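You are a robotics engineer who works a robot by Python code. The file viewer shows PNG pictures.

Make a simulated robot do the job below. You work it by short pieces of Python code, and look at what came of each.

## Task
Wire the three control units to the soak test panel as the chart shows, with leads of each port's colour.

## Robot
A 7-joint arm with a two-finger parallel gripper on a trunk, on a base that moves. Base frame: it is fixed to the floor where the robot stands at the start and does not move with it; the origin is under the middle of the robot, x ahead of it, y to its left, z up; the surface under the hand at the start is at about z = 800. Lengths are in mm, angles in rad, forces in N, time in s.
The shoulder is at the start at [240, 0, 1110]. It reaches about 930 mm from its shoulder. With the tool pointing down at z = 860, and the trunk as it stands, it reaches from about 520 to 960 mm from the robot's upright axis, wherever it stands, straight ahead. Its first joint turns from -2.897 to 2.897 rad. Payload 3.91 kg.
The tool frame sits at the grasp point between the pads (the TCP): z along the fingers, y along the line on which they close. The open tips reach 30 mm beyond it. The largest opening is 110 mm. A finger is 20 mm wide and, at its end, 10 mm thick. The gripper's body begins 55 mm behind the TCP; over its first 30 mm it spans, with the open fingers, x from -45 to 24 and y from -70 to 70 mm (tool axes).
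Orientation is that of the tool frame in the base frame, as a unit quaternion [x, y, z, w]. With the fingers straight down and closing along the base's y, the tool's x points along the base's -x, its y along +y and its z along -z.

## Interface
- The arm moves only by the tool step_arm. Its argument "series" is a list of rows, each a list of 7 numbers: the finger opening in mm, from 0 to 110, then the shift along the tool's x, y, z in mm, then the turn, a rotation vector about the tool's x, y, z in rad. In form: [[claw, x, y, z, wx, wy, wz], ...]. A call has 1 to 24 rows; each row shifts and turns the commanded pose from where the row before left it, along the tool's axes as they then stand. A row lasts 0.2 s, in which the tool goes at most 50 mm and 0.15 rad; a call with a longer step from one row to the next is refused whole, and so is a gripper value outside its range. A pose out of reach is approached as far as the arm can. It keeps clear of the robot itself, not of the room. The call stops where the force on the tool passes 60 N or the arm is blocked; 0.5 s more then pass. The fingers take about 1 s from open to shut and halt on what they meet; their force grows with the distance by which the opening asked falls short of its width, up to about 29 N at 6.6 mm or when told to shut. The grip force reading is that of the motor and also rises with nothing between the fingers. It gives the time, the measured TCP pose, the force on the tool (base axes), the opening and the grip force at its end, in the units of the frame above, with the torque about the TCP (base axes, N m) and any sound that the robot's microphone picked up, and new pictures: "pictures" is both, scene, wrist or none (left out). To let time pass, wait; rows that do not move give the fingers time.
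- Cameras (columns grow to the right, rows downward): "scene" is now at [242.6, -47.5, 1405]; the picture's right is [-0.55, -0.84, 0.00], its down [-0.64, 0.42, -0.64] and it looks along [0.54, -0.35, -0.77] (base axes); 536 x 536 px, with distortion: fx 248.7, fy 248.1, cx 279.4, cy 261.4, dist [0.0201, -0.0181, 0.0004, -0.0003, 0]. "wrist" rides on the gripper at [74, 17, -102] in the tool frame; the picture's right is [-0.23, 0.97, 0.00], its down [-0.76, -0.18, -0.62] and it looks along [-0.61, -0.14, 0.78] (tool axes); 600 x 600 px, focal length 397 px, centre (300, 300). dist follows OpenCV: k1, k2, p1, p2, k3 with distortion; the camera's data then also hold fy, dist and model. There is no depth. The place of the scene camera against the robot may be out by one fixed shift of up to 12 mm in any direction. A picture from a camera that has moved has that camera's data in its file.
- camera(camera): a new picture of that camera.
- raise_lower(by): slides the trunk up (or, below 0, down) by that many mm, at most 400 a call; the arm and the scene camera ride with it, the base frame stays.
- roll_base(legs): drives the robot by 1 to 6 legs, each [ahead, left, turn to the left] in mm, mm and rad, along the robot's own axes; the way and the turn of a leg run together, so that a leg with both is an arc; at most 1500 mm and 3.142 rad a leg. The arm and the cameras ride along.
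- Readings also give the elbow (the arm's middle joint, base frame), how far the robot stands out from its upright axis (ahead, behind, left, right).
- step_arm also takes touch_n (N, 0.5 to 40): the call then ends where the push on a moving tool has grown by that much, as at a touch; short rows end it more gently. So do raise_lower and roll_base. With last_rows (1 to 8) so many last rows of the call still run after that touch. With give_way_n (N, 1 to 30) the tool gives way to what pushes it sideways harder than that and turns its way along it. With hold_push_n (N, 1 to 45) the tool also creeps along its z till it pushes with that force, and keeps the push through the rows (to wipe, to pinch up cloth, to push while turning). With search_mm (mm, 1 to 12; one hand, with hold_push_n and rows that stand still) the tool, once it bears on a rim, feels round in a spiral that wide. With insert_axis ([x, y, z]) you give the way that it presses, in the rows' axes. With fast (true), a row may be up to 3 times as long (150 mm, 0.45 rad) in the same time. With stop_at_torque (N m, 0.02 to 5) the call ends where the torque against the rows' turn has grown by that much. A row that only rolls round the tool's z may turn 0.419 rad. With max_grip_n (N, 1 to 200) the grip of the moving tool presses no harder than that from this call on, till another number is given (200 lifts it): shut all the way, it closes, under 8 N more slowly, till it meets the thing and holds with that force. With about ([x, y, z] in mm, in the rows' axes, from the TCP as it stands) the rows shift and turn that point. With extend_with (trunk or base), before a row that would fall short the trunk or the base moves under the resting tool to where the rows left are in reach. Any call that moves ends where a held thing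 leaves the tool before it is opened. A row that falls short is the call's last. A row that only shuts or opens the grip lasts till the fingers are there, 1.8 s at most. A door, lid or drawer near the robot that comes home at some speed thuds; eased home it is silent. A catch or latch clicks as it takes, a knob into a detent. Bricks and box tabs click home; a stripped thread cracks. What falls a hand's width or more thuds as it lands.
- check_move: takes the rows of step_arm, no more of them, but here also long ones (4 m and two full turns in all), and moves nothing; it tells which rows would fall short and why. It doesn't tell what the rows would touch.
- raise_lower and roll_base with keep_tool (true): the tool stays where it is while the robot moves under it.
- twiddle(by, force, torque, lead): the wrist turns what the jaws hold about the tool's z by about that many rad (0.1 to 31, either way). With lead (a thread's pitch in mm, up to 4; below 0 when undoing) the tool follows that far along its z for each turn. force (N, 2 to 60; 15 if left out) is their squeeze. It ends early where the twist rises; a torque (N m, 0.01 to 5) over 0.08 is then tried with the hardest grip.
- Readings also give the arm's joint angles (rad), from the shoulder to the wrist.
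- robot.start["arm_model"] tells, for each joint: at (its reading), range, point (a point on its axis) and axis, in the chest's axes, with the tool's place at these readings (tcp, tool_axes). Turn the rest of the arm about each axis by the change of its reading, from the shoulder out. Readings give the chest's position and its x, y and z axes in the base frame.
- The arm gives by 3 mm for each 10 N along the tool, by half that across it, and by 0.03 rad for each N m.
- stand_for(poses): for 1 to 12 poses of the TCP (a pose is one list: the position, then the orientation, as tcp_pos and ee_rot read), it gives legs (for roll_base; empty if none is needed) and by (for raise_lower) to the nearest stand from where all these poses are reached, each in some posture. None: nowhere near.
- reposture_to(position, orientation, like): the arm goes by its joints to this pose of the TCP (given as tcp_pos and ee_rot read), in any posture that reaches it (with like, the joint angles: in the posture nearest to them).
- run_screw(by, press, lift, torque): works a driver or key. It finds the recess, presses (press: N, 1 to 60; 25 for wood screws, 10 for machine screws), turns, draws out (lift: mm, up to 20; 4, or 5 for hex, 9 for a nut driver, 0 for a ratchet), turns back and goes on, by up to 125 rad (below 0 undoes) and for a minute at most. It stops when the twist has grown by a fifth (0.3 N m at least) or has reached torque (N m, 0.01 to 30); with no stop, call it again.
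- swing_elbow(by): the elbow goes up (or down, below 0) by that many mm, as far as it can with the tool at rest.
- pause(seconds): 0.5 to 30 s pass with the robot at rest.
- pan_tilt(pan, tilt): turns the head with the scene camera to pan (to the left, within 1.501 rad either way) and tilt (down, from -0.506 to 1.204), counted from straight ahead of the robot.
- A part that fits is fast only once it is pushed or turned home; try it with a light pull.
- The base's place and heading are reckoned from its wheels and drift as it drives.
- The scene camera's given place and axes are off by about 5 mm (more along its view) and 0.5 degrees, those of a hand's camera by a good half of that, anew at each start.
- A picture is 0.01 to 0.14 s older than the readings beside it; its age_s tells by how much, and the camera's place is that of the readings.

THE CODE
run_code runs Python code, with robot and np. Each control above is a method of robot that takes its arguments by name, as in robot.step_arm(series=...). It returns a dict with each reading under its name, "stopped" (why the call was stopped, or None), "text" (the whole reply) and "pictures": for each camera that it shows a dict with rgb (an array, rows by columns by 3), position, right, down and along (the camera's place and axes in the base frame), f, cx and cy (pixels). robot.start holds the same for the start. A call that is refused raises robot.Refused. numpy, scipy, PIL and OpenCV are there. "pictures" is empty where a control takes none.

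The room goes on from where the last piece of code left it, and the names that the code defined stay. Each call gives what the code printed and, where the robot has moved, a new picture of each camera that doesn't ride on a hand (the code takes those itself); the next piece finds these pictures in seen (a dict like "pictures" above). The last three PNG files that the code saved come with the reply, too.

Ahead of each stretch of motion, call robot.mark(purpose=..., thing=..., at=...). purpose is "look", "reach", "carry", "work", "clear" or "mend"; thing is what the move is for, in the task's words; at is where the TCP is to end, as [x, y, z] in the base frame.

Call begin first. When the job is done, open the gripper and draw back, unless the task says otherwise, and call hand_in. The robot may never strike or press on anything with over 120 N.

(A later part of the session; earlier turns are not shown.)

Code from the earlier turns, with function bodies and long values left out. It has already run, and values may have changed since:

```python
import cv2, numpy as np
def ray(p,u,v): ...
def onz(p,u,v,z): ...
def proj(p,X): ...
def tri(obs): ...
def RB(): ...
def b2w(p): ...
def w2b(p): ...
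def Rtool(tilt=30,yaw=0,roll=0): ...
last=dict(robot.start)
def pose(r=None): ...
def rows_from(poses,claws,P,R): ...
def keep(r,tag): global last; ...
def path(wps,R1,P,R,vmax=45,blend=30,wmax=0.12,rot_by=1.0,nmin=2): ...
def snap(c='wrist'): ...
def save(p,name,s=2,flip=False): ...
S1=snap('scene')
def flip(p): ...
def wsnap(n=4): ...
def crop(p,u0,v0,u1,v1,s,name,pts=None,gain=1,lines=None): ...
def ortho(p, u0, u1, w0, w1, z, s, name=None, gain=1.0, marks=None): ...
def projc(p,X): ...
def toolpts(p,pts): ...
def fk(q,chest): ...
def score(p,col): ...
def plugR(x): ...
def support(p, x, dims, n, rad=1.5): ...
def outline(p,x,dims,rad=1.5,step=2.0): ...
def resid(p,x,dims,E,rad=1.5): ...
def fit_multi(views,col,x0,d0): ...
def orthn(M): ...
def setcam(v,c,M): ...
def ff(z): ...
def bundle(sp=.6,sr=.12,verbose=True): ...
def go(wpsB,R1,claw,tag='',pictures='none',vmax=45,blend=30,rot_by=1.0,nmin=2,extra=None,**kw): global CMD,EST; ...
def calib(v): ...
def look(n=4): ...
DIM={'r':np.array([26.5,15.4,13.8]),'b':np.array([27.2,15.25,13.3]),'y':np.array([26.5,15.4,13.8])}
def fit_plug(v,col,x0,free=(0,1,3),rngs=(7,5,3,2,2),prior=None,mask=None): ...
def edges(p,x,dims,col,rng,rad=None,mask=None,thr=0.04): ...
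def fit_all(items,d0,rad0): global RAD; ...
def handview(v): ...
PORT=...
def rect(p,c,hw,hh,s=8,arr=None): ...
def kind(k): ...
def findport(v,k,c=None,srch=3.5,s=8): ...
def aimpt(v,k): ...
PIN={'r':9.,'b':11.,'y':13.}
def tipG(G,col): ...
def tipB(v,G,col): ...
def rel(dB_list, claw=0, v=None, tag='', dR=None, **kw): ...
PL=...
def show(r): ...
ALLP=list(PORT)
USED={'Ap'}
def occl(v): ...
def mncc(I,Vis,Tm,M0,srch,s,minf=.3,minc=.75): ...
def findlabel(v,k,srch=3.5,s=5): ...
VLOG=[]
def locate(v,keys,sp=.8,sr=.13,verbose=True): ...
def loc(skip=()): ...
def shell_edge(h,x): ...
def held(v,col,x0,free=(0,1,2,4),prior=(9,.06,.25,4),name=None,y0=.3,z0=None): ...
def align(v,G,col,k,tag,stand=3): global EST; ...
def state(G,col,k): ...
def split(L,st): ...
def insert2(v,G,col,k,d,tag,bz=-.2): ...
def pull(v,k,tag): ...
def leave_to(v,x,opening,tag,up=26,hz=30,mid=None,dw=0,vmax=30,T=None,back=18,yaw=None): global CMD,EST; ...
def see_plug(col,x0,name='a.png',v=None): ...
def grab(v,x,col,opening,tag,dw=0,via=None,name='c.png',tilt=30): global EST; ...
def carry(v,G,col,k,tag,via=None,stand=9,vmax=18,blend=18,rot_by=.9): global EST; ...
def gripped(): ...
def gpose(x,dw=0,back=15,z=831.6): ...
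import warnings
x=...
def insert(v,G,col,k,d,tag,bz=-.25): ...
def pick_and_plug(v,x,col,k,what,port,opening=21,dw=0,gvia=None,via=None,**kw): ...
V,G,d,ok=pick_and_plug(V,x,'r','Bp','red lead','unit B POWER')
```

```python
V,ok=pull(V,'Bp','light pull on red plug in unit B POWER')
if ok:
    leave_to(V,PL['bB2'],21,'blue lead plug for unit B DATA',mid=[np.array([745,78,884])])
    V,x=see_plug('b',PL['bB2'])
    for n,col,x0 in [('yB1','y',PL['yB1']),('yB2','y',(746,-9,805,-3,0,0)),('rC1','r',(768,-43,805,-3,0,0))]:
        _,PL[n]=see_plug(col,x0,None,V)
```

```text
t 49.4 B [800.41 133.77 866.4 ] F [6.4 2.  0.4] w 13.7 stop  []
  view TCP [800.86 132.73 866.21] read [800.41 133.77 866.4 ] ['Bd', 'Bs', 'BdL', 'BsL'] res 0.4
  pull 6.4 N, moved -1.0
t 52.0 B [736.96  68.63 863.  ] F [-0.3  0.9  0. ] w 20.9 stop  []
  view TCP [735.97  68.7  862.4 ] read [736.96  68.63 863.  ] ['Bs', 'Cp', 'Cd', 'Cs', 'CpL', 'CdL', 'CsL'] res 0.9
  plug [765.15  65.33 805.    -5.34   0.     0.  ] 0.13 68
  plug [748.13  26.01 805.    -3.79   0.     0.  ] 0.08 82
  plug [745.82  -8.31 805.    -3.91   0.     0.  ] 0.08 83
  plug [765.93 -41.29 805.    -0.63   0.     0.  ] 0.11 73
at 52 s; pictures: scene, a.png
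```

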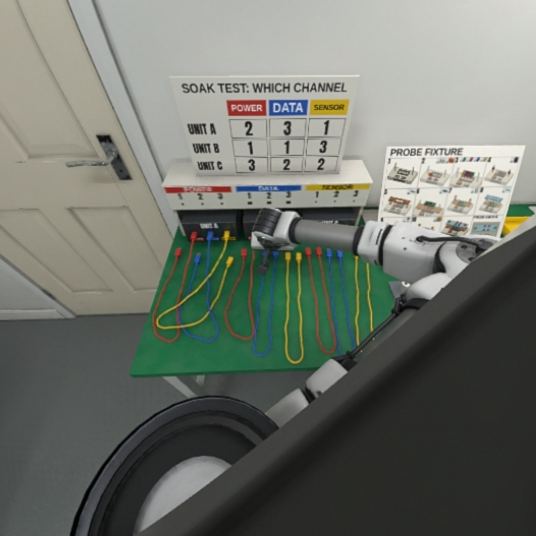

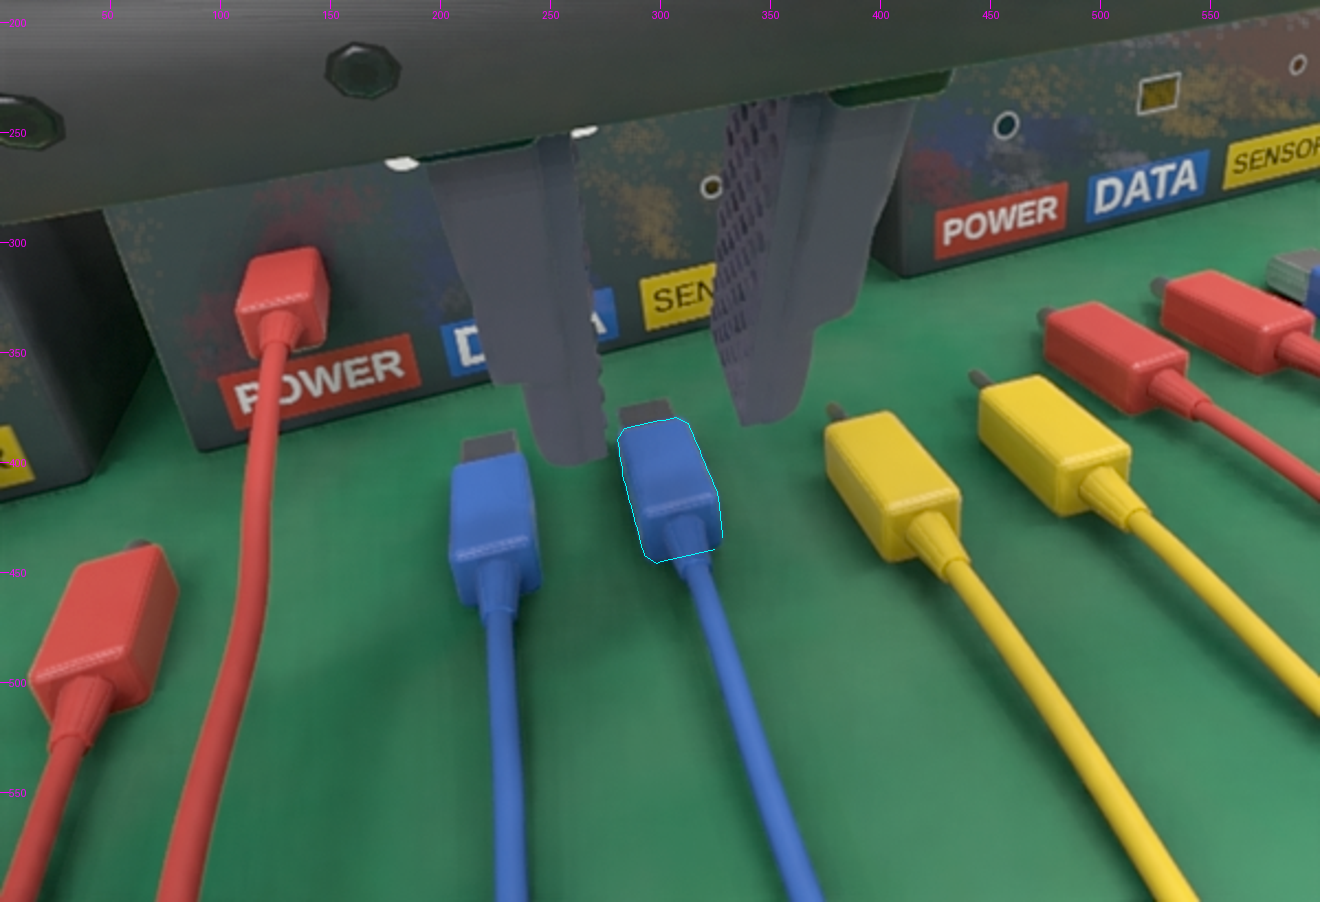

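```python
def pull(v,k,tag):
    F=-w2b(last['ft_force'])[0];u0=w2b(v['Pe'])[0];b=F/2.3+1.55
    robot.mark(purpose='work',thing=tag,at=list(v['Pe']))
    r=rel([[-b/2,0,0],[-b/2,0,0],[0,0,0],[0,0,0]],v=v,tag='pull')
    USED.add(k);v=loc();F=w2b(r['mean force']);du=w2b(v['Pe'])[0]-u0
    print('  pull %.1f N, moved %.1f'%(F[0],du));v['off']=-F/2.3
    return v,(F[0]>1.2 and du>-1.25)
def seated(v,keys):
    out={}
    m=lambda c,n: v['occh'][int(c[1]),int(c[0])]==0 and n[1]<.6
    for k in keys:
        x0=np.r_[PORT[k]-[14,0,0],0,0,0];q=projc(v,b2w(x0[:3]))[0]
        if not(15<q[0]<585 and 15<q[1]<585) or v['occh'][int(q[1]),int(q[0])]: continue
        try:
            x,e,n=fit_plug(v,kind(k),x0,free=(0,1),rngs=(4,3,2),mask=m)
            if n>12: out[k]=((x-x0)[:2].round(1).tolist(),float(e),n)
        except Exception as ex: pass
    print('  seated (shift u,w)',out)
seated(V,USED)
for w in VLOG:
    if w['width']>18: seated(w,['Ap','Ad','As'])
V,G,d,ok=pick_and_plug(V,x,'b','Bd','blue lead','unit B DATA');print(ok)
```

```text
seated (shift u,w) {'Bp': ([0.2, -0.6], 0.15, 51)}
  seated (shift u,w) {'Ap': ([0.0, -0.3], 0.12, 51), 'Ad': ([0.2, 0.0], 0.14, 45)}
  seated (shift u,w) {'As': ([-0.3, -0.4], 0.19, 56)}
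  seated (shift u,w) {}
t 54.6 B [749.71  67.46 832.2 ] F [0.3 0.4 0. ] w 13.7 stop  []
  view TCP [749.22  67.03 831.95] read [749.71  67.46 832.2 ] ['CpL', 'CdL'] res 0.4
  expected [ 16.     0.3  -26.96] held [ 15.35   0.15 -26.78   0.     0.56   0.  ] 0.19 52
t 56.0 B [782.23  81.52 865.9 ] F [ 0.2 -0.5 -0.6] w 13.7 stop  []
  view TCP [781.46  81.27 866.66] read [782.23  81.52 865.9 ] ['Bs', 'Cp', 'BsL', 'CpL'] res 0.7
  held [ 15.39   0.27 -26.76   0.    -0.06   0.  ] 0.26 49
  to port [ 7.33 -0.24  1.2 ] plug turn [-0.    0.13 -0.14]
t 58.3 B [802.43  81.35 867.9 ] F [-13.4  -0.7   0.9] w 13.7 stop  ['heard: snap']
  view TCP [801.85  81.14 867.77] read [802.43  81.35 867.9 ] ['Bs', 'BsL', 'CpL'] res 0.4
  held [ 15.62   0.3  -26.78   0.    -0.15   0.  ] 0.31 38 tip-port [12.7   0.11 -0.63] gap -1.3
True
at 58 s; pictures: scene, c.png, a.png, b.png
```

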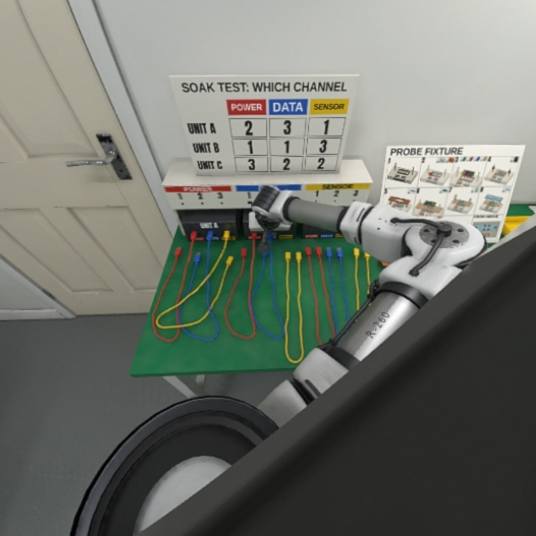

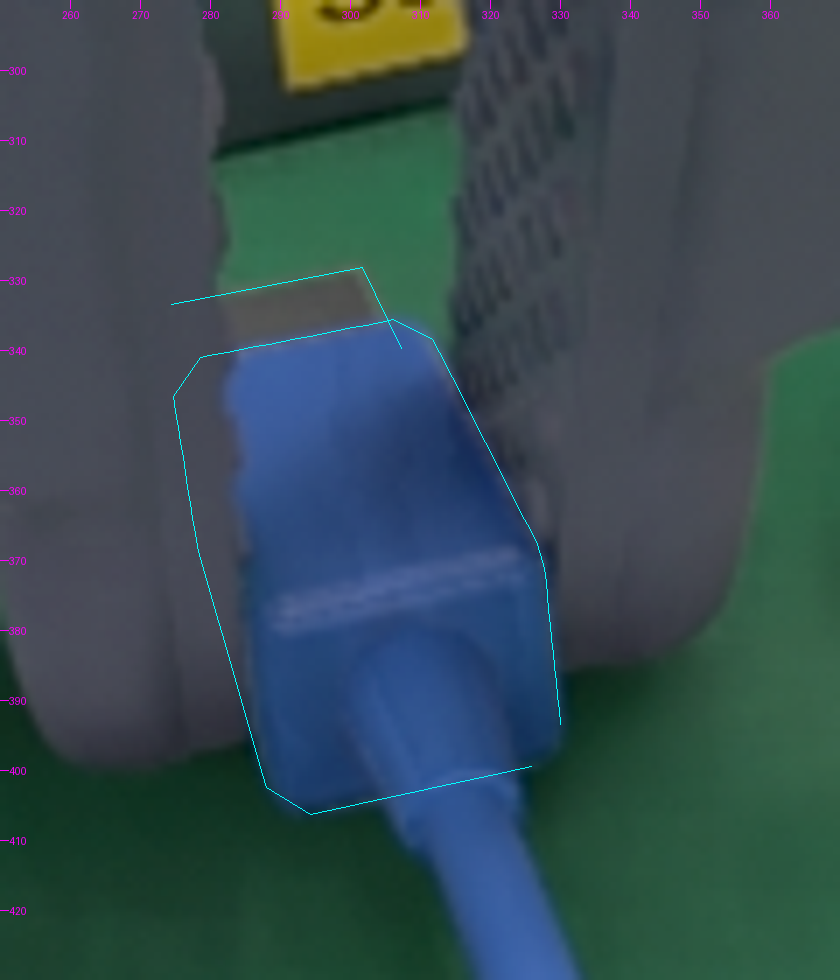

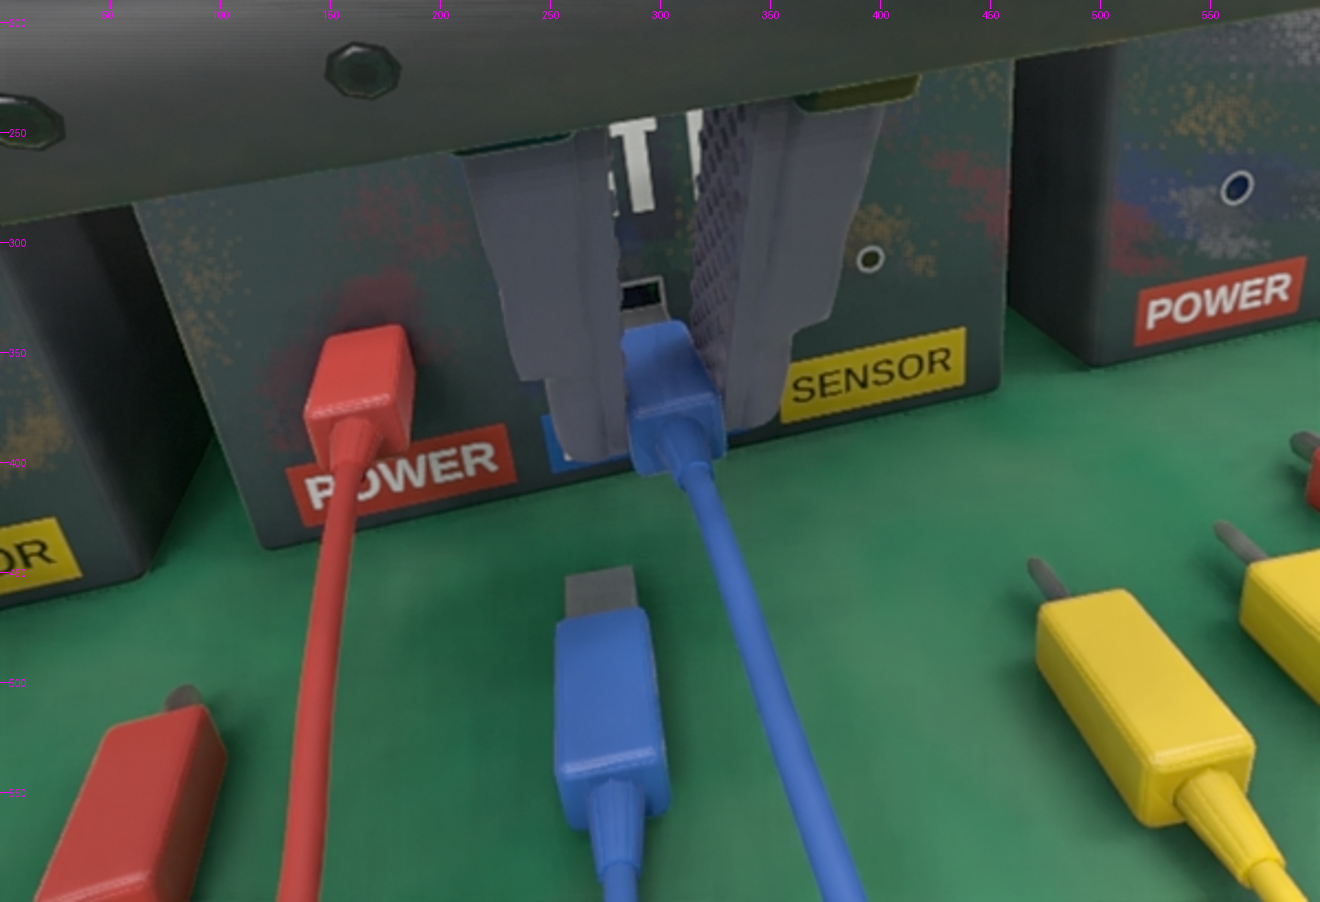

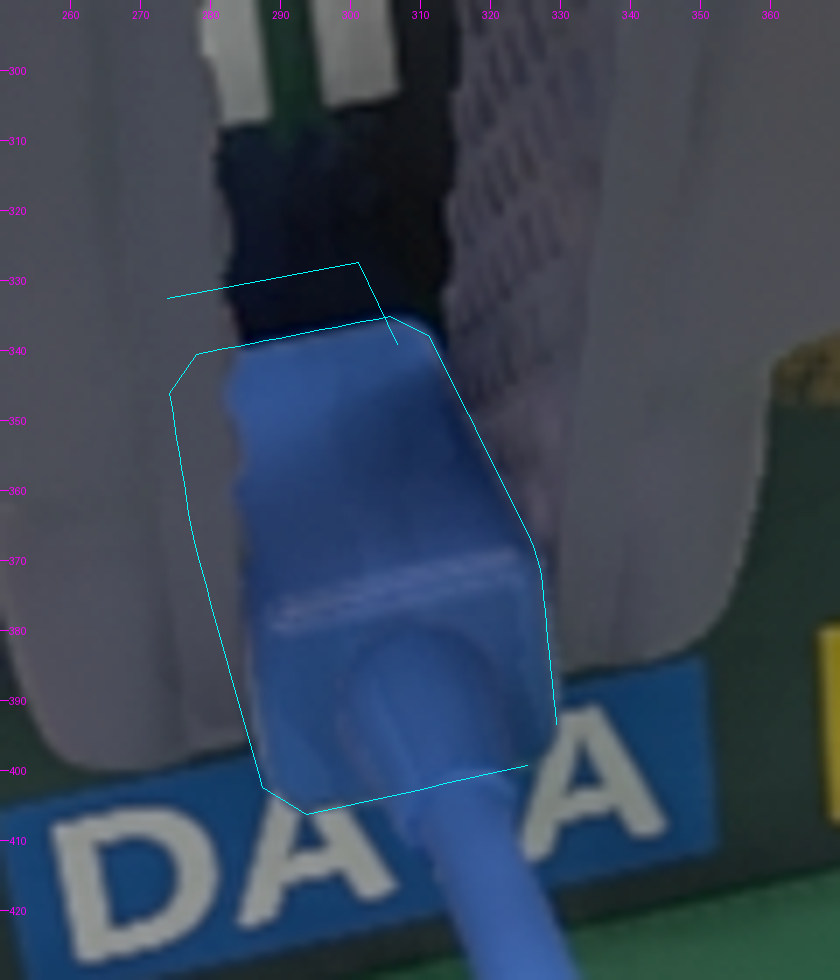

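```python
V,ok=pull(V,'Bd','light pull on blue plug in unit B DATA')
if ok:
    leave_to(V,PL['yB1'],21,'yellow lead plug for unit B SENSOR',mid=[np.array([730,36,882])])
    V,x=see_plug('y',PL['yB1']);seated(V,USED)
    for n,col,x0 in [('rC1','r',PL['rC1']),('rC2','r',(766,-75,805,0,0,0)),('bC1','b',(764,-110,805,0,0,0))]:
        _,PL[n]=see_plug(col,x0,None,V)
    if np.abs(x-PL['yB1']).max()<2.5:
        V,G,d,ok=pick_and_plug(V,x,'y','Bs','yellow lead','unit B SENSOR');print(ok)
print(last['joint angles'],w2b(last['elbow']))
```

```text
t 59.2 B [802.04  81.23 867.4 ] F [ 5.3  1.9 -2.7] w 13.7 stop  []
  view TCP [801.35  80.99 867.26] read [802.04  81.23 867.4 ] ['Bs', 'BsL', 'CpL'] res 1.1
  pull 5.3 N, moved -0.5
t 62.2 B [720.74  28.79 861.3 ] F [ 0.8 -0.7 -1.2] w 20.6 stop  []
  view TCP [719.61  27.74 861.09] read [720.74  28.79 861.3 ] ['Cd', 'Cs', 'CdL', 'CsL'] res 0.4
  plug [748.03  26.19 805.    -3.92   0.     0.  ] 0.1 72
  seated (shift u,w) {'Bp': ([-1.7, -1.7], 0.4, 56), 'Bd': ([-0.8, -0.6], 0.12, 44)}
  plug [765.95 -40.93 805.    -0.72   0.     0.  ] 0.15 64
  plug [766.06 -75.46 805.    -0.03   0.     0.  ] 0.11 66
  plug [ 755.92 -108.2   805.     -5.17    0.      0.  ] 0.21 71
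t 64.7 B [734.31  27.41 833.7 ] F [0.1 0.6 0.4] w 14.0 stop  []
  view TCP [733.05  27.48 832.59] read [734.31  27.41 833.7 ] ['BpL', 'CdL', 'CsL'] res 0.5
  expected [ 15.1    0.3  -27.55] held [ 15.45   0.18 -27.45   0.    -1.     0.  ] 0.42 47
t 66.1 B [777.61  29.64 869.1 ] F [-0.4 -0.6 -0.4] w 14.0 stop  []
  view TCP [777.15  29.31 867.33] read [777.61  29.64 869.1 ] ['Bs', 'Cp', 'Cd', 'CpL', 'CdL'] res 0.8
  held [ 15.08   0.15 -27.16   0.    -0.76   0.  ] 0.34 55
  to port [ 9.67 -0.29  0.26] plug turn [-0.22 -0.99  0.02]
t 68.8 B [801.66  29.11 867.2 ] F [-14.    0.    2.9] w 14.0 stop  ['heard: snap']
  view TCP [801.52  29.03 867.88] read [801.66  29.11 867.2 ] ['Cp', 'BpL', 'CpL', 'CdL'] res 0.4
  held [ 14.77   0.26 -27.03   0.    -0.47   0.  ] 0.32 43 tip-port [14.5  -0.03 -0.07] gap -1.0
True
[1.583, 1.721, -1.852, 1.78, -1.901, 0.904, -2.234] [ 413.98 -166.   1147.4 ]
at 69 s; pictures: scene, c.png, a.png, b.png
```

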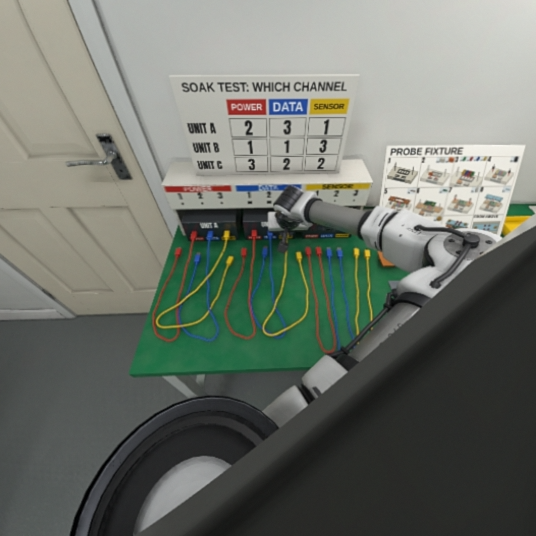

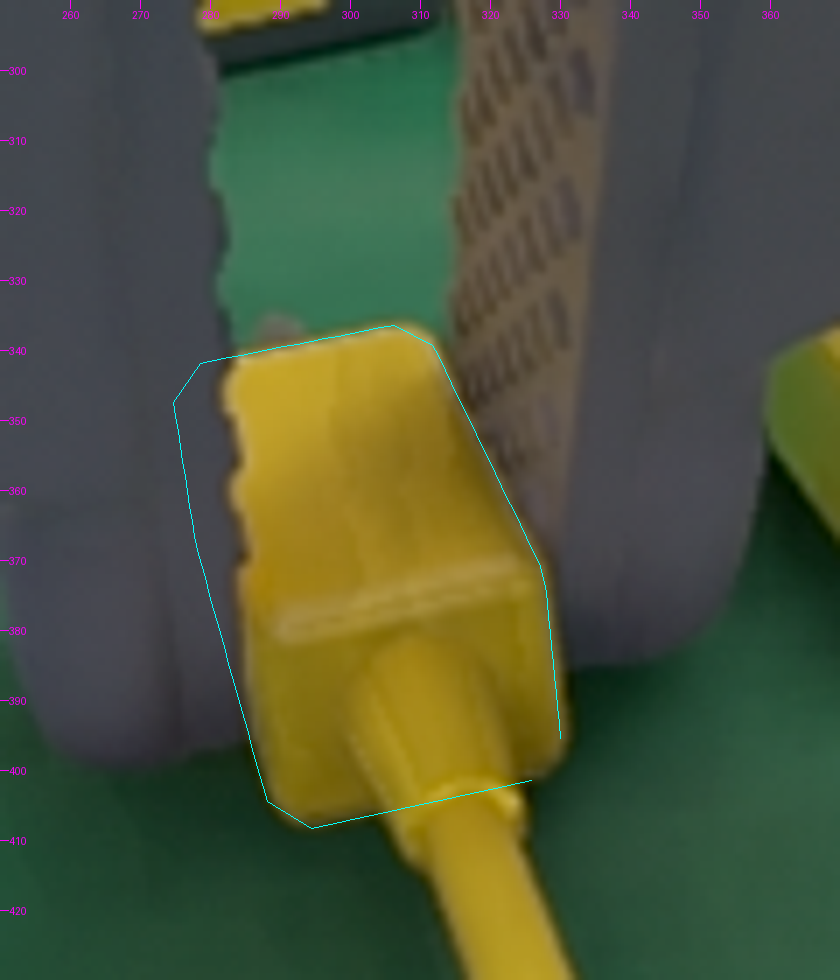

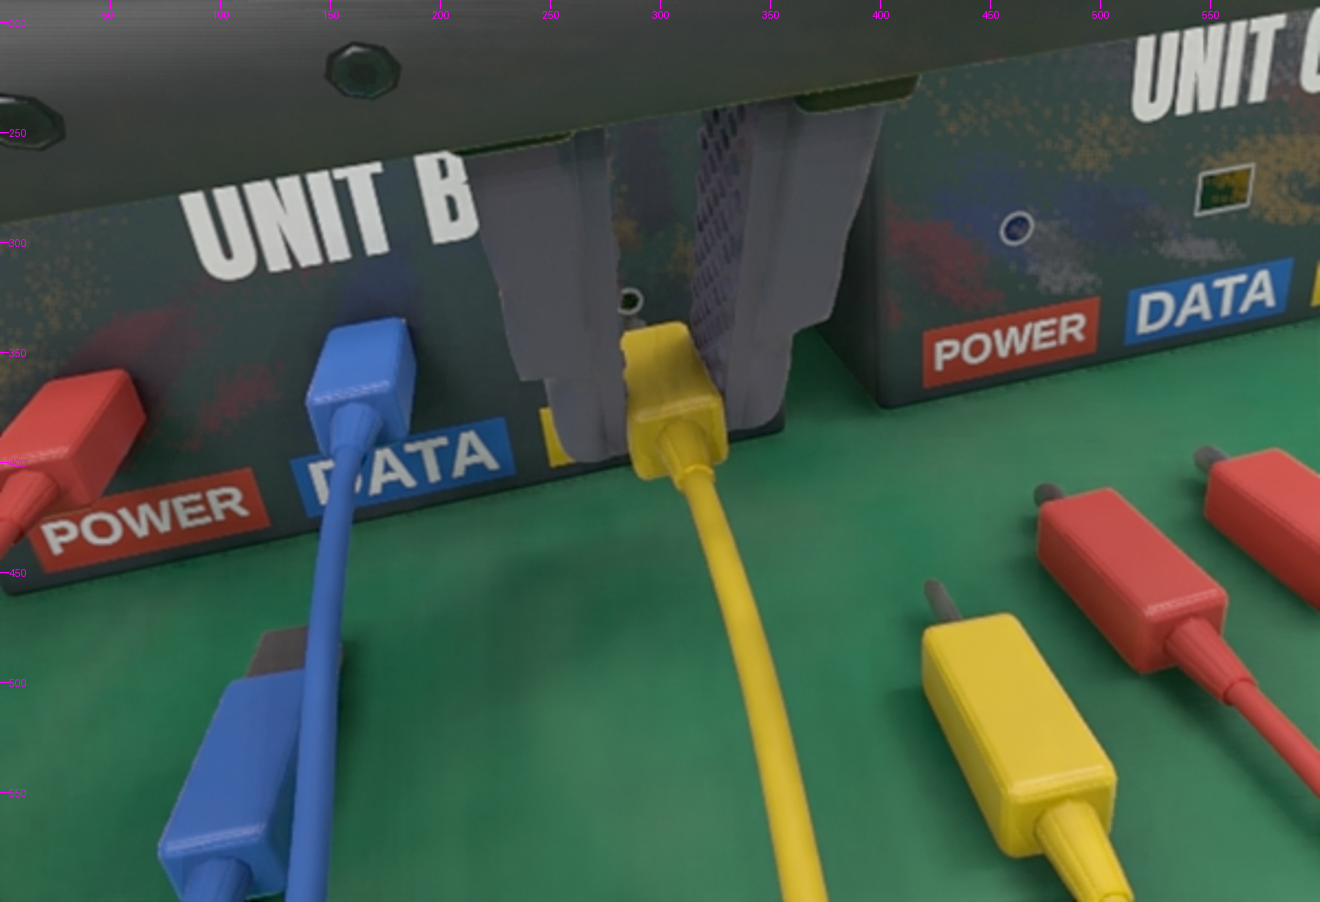

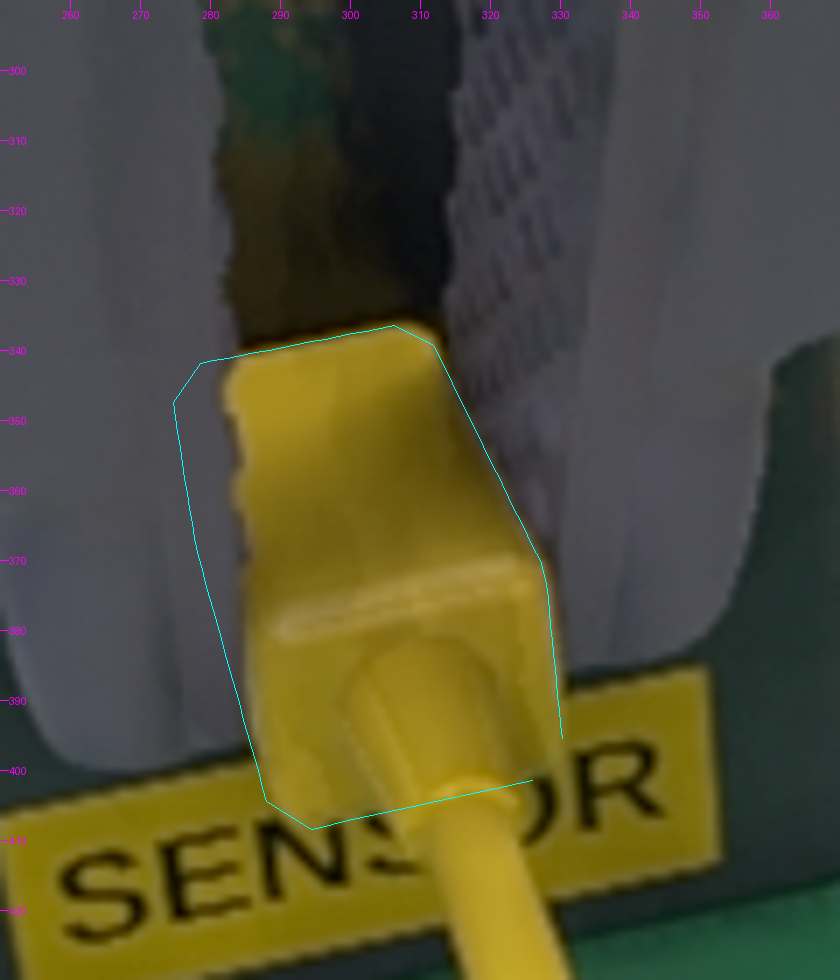

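```python
V,ok=pull(V,'Bs','light pull on yellow plug in unit B SENSOR')
if ok:
    leave_to(V,PL['rC2'],21,'red lead plug for unit C POWER',mid=[np.array([750,-55,886])])
    V,x=see_plug('r',PL['rC2']);seated(V,USED)
    for n,col,x0 in [('bC1','b',PL['bC1']),('bC2','b',(752,-142,805,-5,0,0)),('yC1','y',(765,-180,805,0,0,0))]:
        _,PL[n]=see_plug(col,x0,None,V)
    if np.abs(x-PL['rC2']).max()<2.5:
        V,G,d,ok=pick_and_plug(V,x,'r','Cp','red lead','unit C POWER');print(ok)
print(last['joint angles'],w2b(last['elbow']))
```

```text
t 69.9 B [801.38  29.18 866.8 ] F [ 3.7 -0.1  1.1] w 14.0 stop  []
  view TCP [801.29  29.02 867.51] read [801.38  29.18 866.8 ] ['Cp', 'BpL', 'CpL', 'CdL'] res 0.4
  pull 3.7 N, moved -0.2
t 73.1 B [737.13 -75.02 862.1 ] F [ 0.3  0.4 -0.2] w 20.7 stop  []
  view TCP [735.76 -75.44 861.44] read [737.13 -75.02 862.1 ] ['Cd', 'Cs', 'BsL', 'CsL'] res 1.1
  plug [765.61 -74.13 805.    -0.2    0.     0.  ] 0.18 66
  seated (shift u,w) {'Bs': ([0.6, 0.6], 0.16, 56)}
  plug [ 755.24 -106.7   805.     -5.42    0.      0.  ] 0.12 68
  plug [ 751.91 -140.98  805.     -5.46    0.      0.  ] 0.11 80
  plug [ 765. -180.  805.    0.    0.    0.] nan 0
t 75.6 B [752.96 -73.16 833.  ] F [0.4 0.1 0. ] w 14.0 stop  []
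  view TCP [751.2  -73.89 832.25] read [752.96 -73.16 833.  ] ['BsL', 'CsL'] res 0.6
  expected [ 14.49   0.3  -27.21] held [ 14.99   0.21 -27.05   0.    -1.03   0.  ] 0.36 47
t 77.1 B [782.16 -58.06 868.8 ] F [-0.6  0.2  0.6] w 14.0 stop  []
  view TCP [782.59 -60.02 867.34] read [782.16 -58.06 868.8 ] ['Cp', 'Cd', 'Cs', 'CdL', 'CsL'] res 0.7
  held [ 14.76   0.21 -26.76   0.    -0.63   0.  ] 0.29 48
  to port [ 9.08  0.57 -0.04] plug turn [-0.18 -0.79 -0.03]
t 79.4 B [802.5  -58.85 867.2 ] F [-14.4  -0.2   3. ] w 14.0 stop  ['heard: snap']
  view TCP [802.98 -59.5  866.99] read [802.5  -58.85 867.2 ] ['Cd', 'Cs', 'CdL', 'CsL'] res 0.4
  held [ 14.38   0.27 -26.61   0.    -1.37   0.  ] 0.34 42 tip-port [11.    0.12 -0.85] gap -2.0
True
[1.696, 1.714, -1.859, 1.679, -1.772, 0.836, -2.492] [ 382.03 -191.05 1147.8 ]
at 79 s; pictures: scene, c.png, a.png, b.png
```

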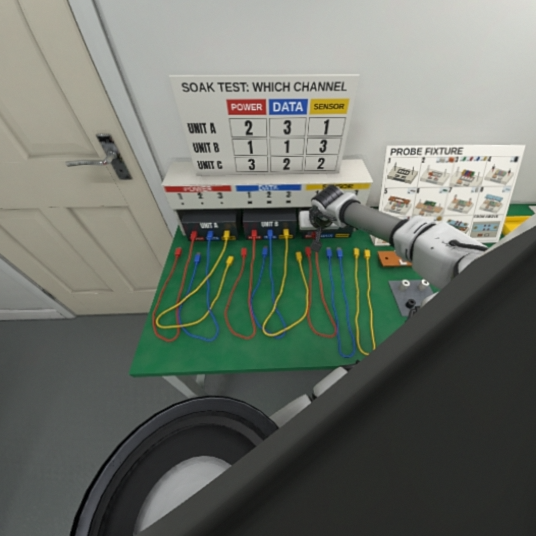

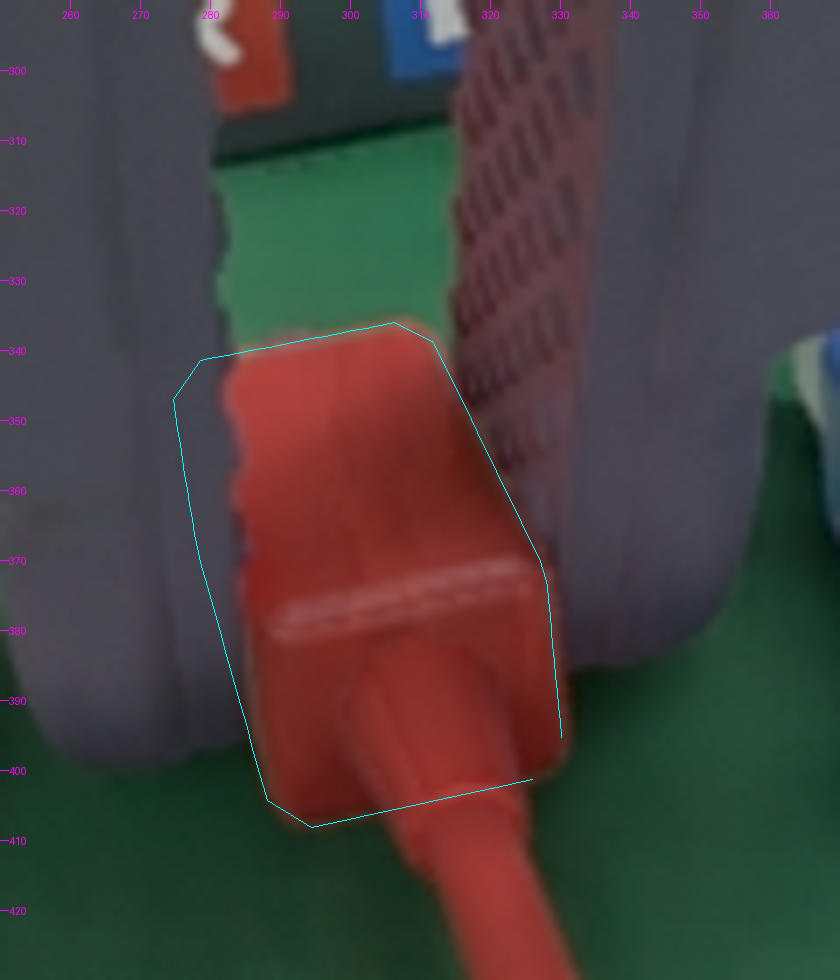

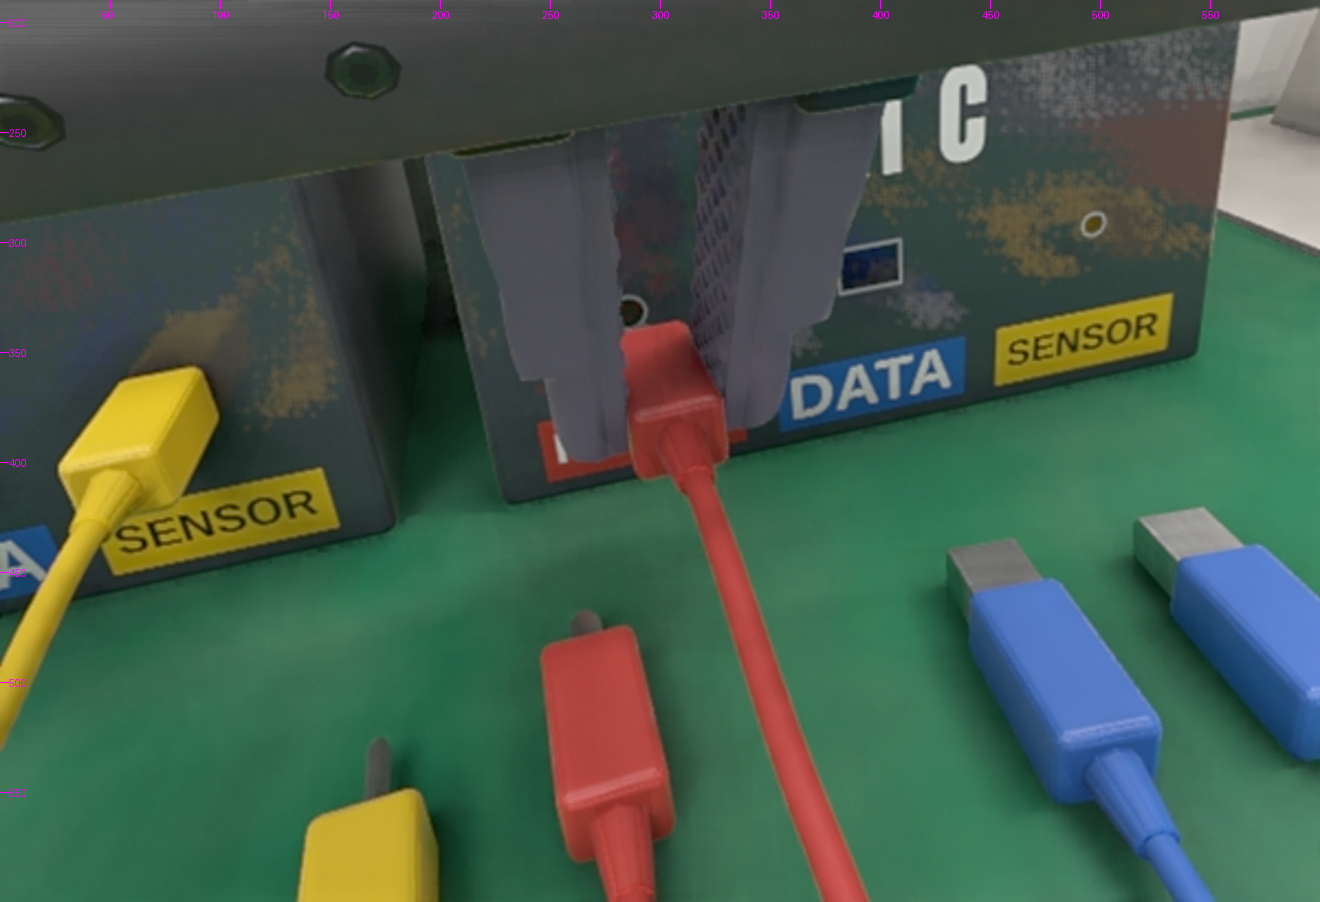

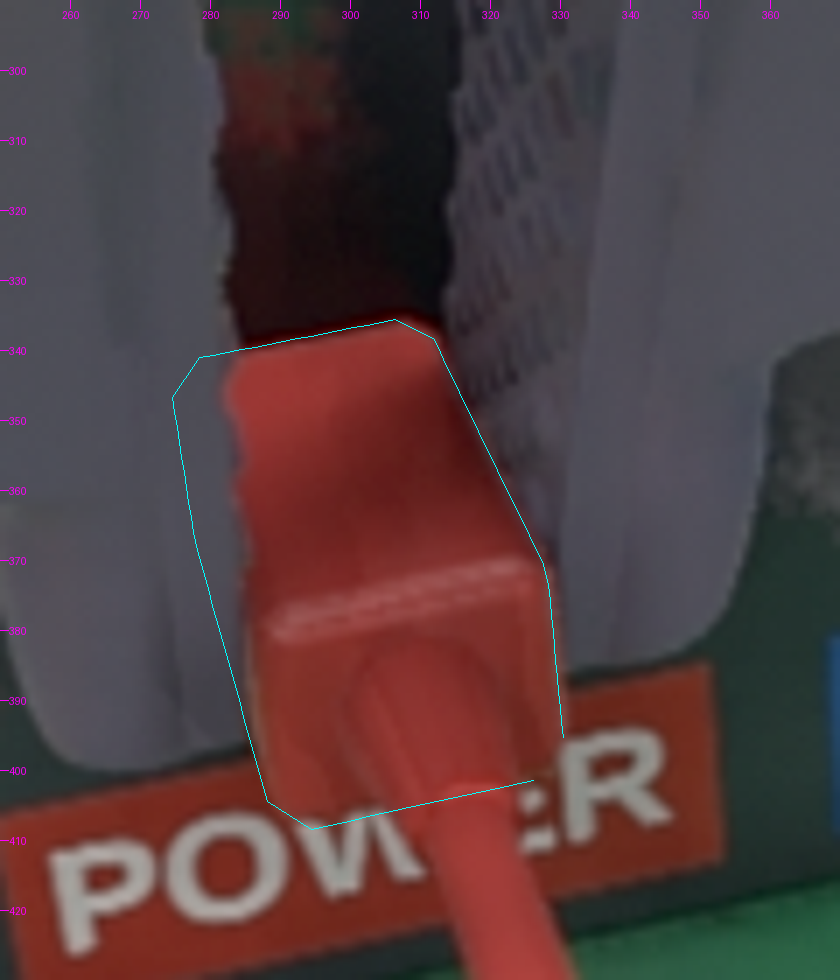

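```python
S=seen['scene'];S2=snap('scene')
Sm=[p for p in [S1]]
crop(S2,290,120,536,380,4.5,'a.png',pts=projc(S2,[b2w(PORT[k]) for k in ALLP])+.5)
for uv in ((374,246),(493,243),(420,245)): print(w2b(onz(S2,*uv,799)))
for uv in ((387,147),(524,146)):
    o,d_=ray(S2,*uv);o=w2b(o);d_=w2b(d_);print([(o+d_*(u-o[0])/d_[0]).round() for u in (820,850,880,910)])
crop(V,420,150,600,480,3.5,'b.png',gain=1.3)
P,R=pose()
for tgt,yw in [((760,-215,831),0),((802,-164,868),0),((822,-177,968),0),((740,-215,870),5),((740,-215,870),-8)]:
    print(tgt,robot.check_move(series=rows_from([(b2w(tgt),Rtool(30,yw))],[20],P,R))['text'])
```

```text
[ 789.13 -248.89  799.  ]
[ 788.84 -650.3   799.  ]
[ 788.21 -402.38  799.  ]
[array([ 820., -196., 1116.]), array([ 850., -210., 1101.]), array([ 880., -224., 1087.]), array([ 910., -239., 1072.])]
[array([ 820., -539., 1115.]), array([ 850., -571., 1100.]), array([ 880., -603., 1086.]), array([ 910., -635., 1071.])]
(760, -215, 831) every row is in reach
(802, -164, 868) every row is in reach
(822, -177, 968) every row is in reach
(740, -215, 870) would fall short: row 1 (row 1: joint 7 at its end (1 is at the shoulder); short by 23.0 mm and 0.017 rad; another posture of the arm reaches the last pose; with extend_with the robot looks for a place from which the rows are in reach)
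(740, -215, 870) every row is in reach
at 79 s; pictures: scene, a.png, b.png
```

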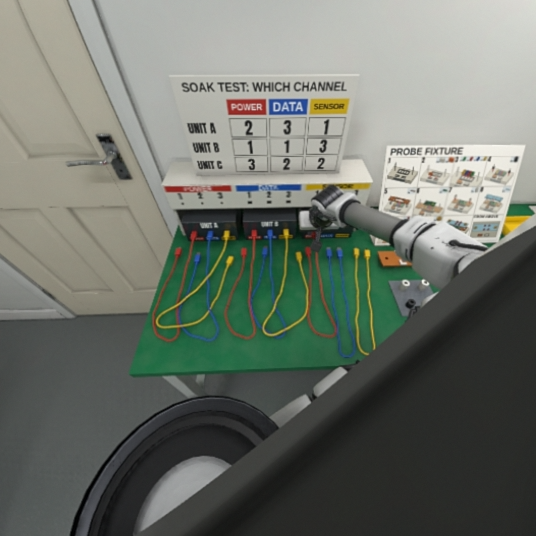

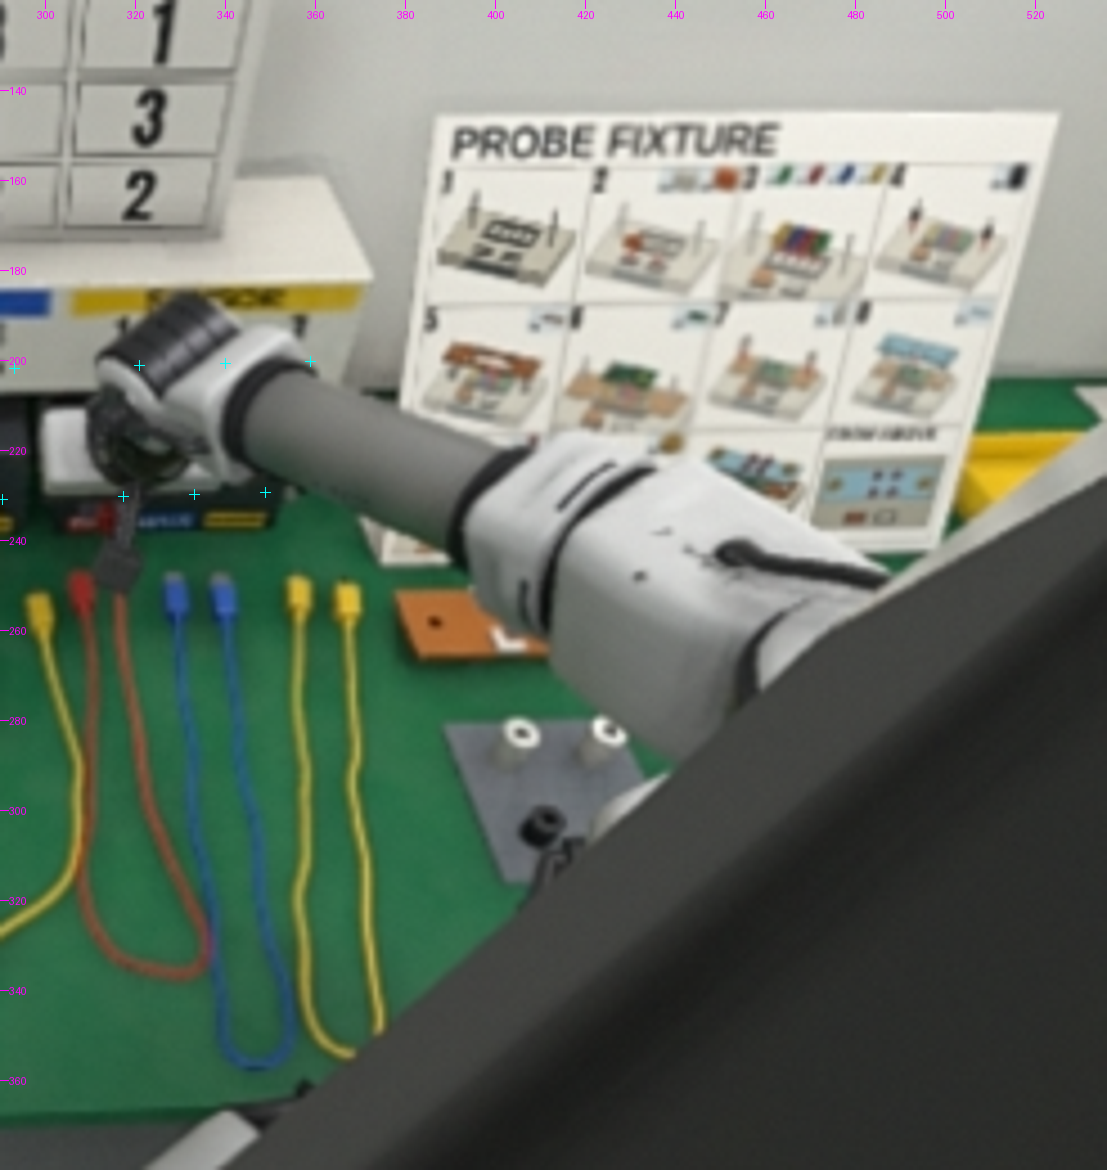

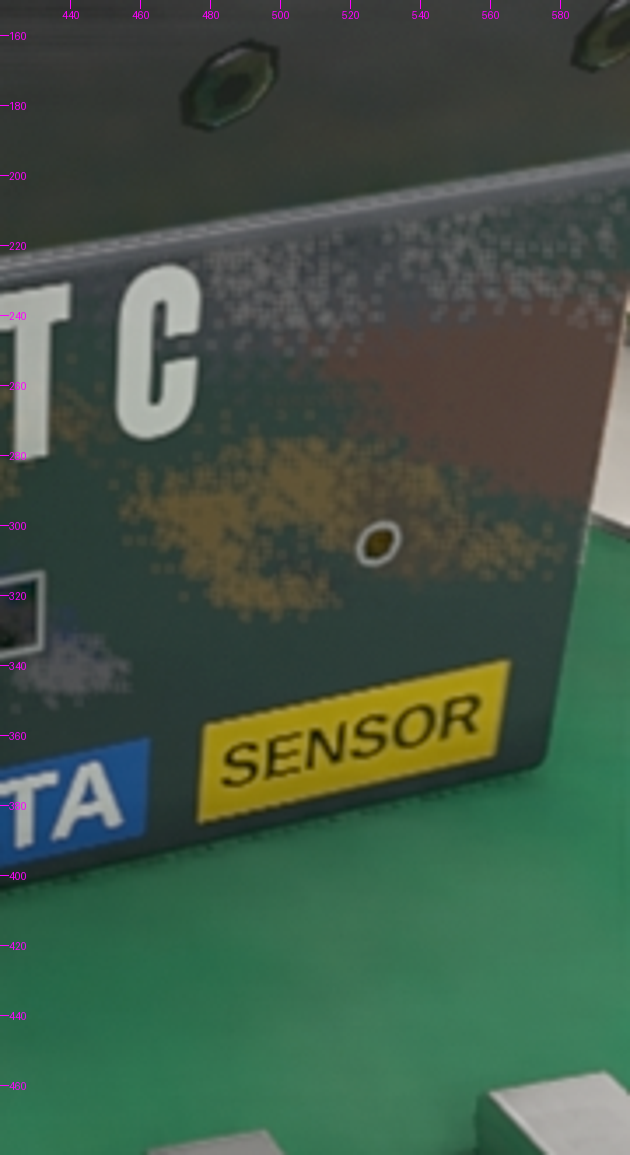

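```python
V,ok=pull(V,'Cp','light pull on red plug in unit C POWER')
if ok:
    leave_to(V,PL['bC1'],21,'blue lead plug for unit C DATA',mid=[np.array([738,-98,883])])
    V,x=see_plug('b',PL['bC1'],name='d.png');seated(V,USED)
    for n,col,x0 in [('bC2','b',PL['bC2']),('yC1','y',(757,-199,805,0,0,0)),('yC2','y',(754,-233,805,0,0,0))]:
        _,PL[n]=see_plug(col,x0,None,V)
    Vp=V
    if np.abs(x-PL['bC1']).max()<2.5:
        V,G,d,ok=pick_and_plug(V,x,'b','Cd','blue lead','unit C DATA');print(ok)
    crop(Vp,0,190,600,600,2.2,'d.png',lines=[[o[2] for o in outline(Vp,PL[n],DIM['y'])] for n in('yC1','yC2')],gain=1.4)
print(last['joint angles'],w2b(last['elbow']))
```

```text
t 80.2 B [801.97 -58.94 866.7 ] F [3.7 0.8 1. ] w 14.0 stop  []
  view TCP [802.42 -59.5  866.5 ] read [801.97 -58.94 866.7 ] ['Cd', 'Cs', 'CdL', 'CsL'] res 0.5
  pull 3.7 N, moved -0.6
t 82.8 B [ 725.08 -104.16  862.9 ] F [ 0.2 -0.3 -0.3] w 20.8 stop  []
  view TCP [ 723.73 -104.14  863.51] read [ 725.08 -104.16  862.9 ] ['Cd', 'BsL'] res 1.6
  plug [ 755.09 -106.77  805.     -6.09    0.      0.  ] 0.22 61
  seated (shift u,w) {'Cp': ([1.0, 0.7], 0.34, 44)}
  plug [ 751.81 -140.94  805.     -5.24    0.      0.  ] 0.12 57
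  plug [ 755.43 -196.36  805.    -12.06    0.      0.  ] 0.09 68
  plug [ 748.08 -230.11  805.    -11.95    0.      0.  ] 0.09 71
t 85.7 B [ 741.54 -103.55  830.8 ] F [1.  0.1 1.1] w 13.8 stop stopped in row 7: the force on the tool changed by as much a []
  view TCP [ 741.68 -103.01  830.74] read [ 741.54 -103.55  830.8 ] [] res 0.0
  expected [ 13.93   0.3  -25.65] held [ 13.71   0.28 -25.63   0.    -0.06   0.  ] 0.31 48
NOT GRIPPED
False
[1.859, 1.705, -1.93, 1.826, -1.925, 0.791, -2.33] [ 330.46 -214.77 1141.5 ]
at 86 s; pictures: scene, c.png, d.png
```

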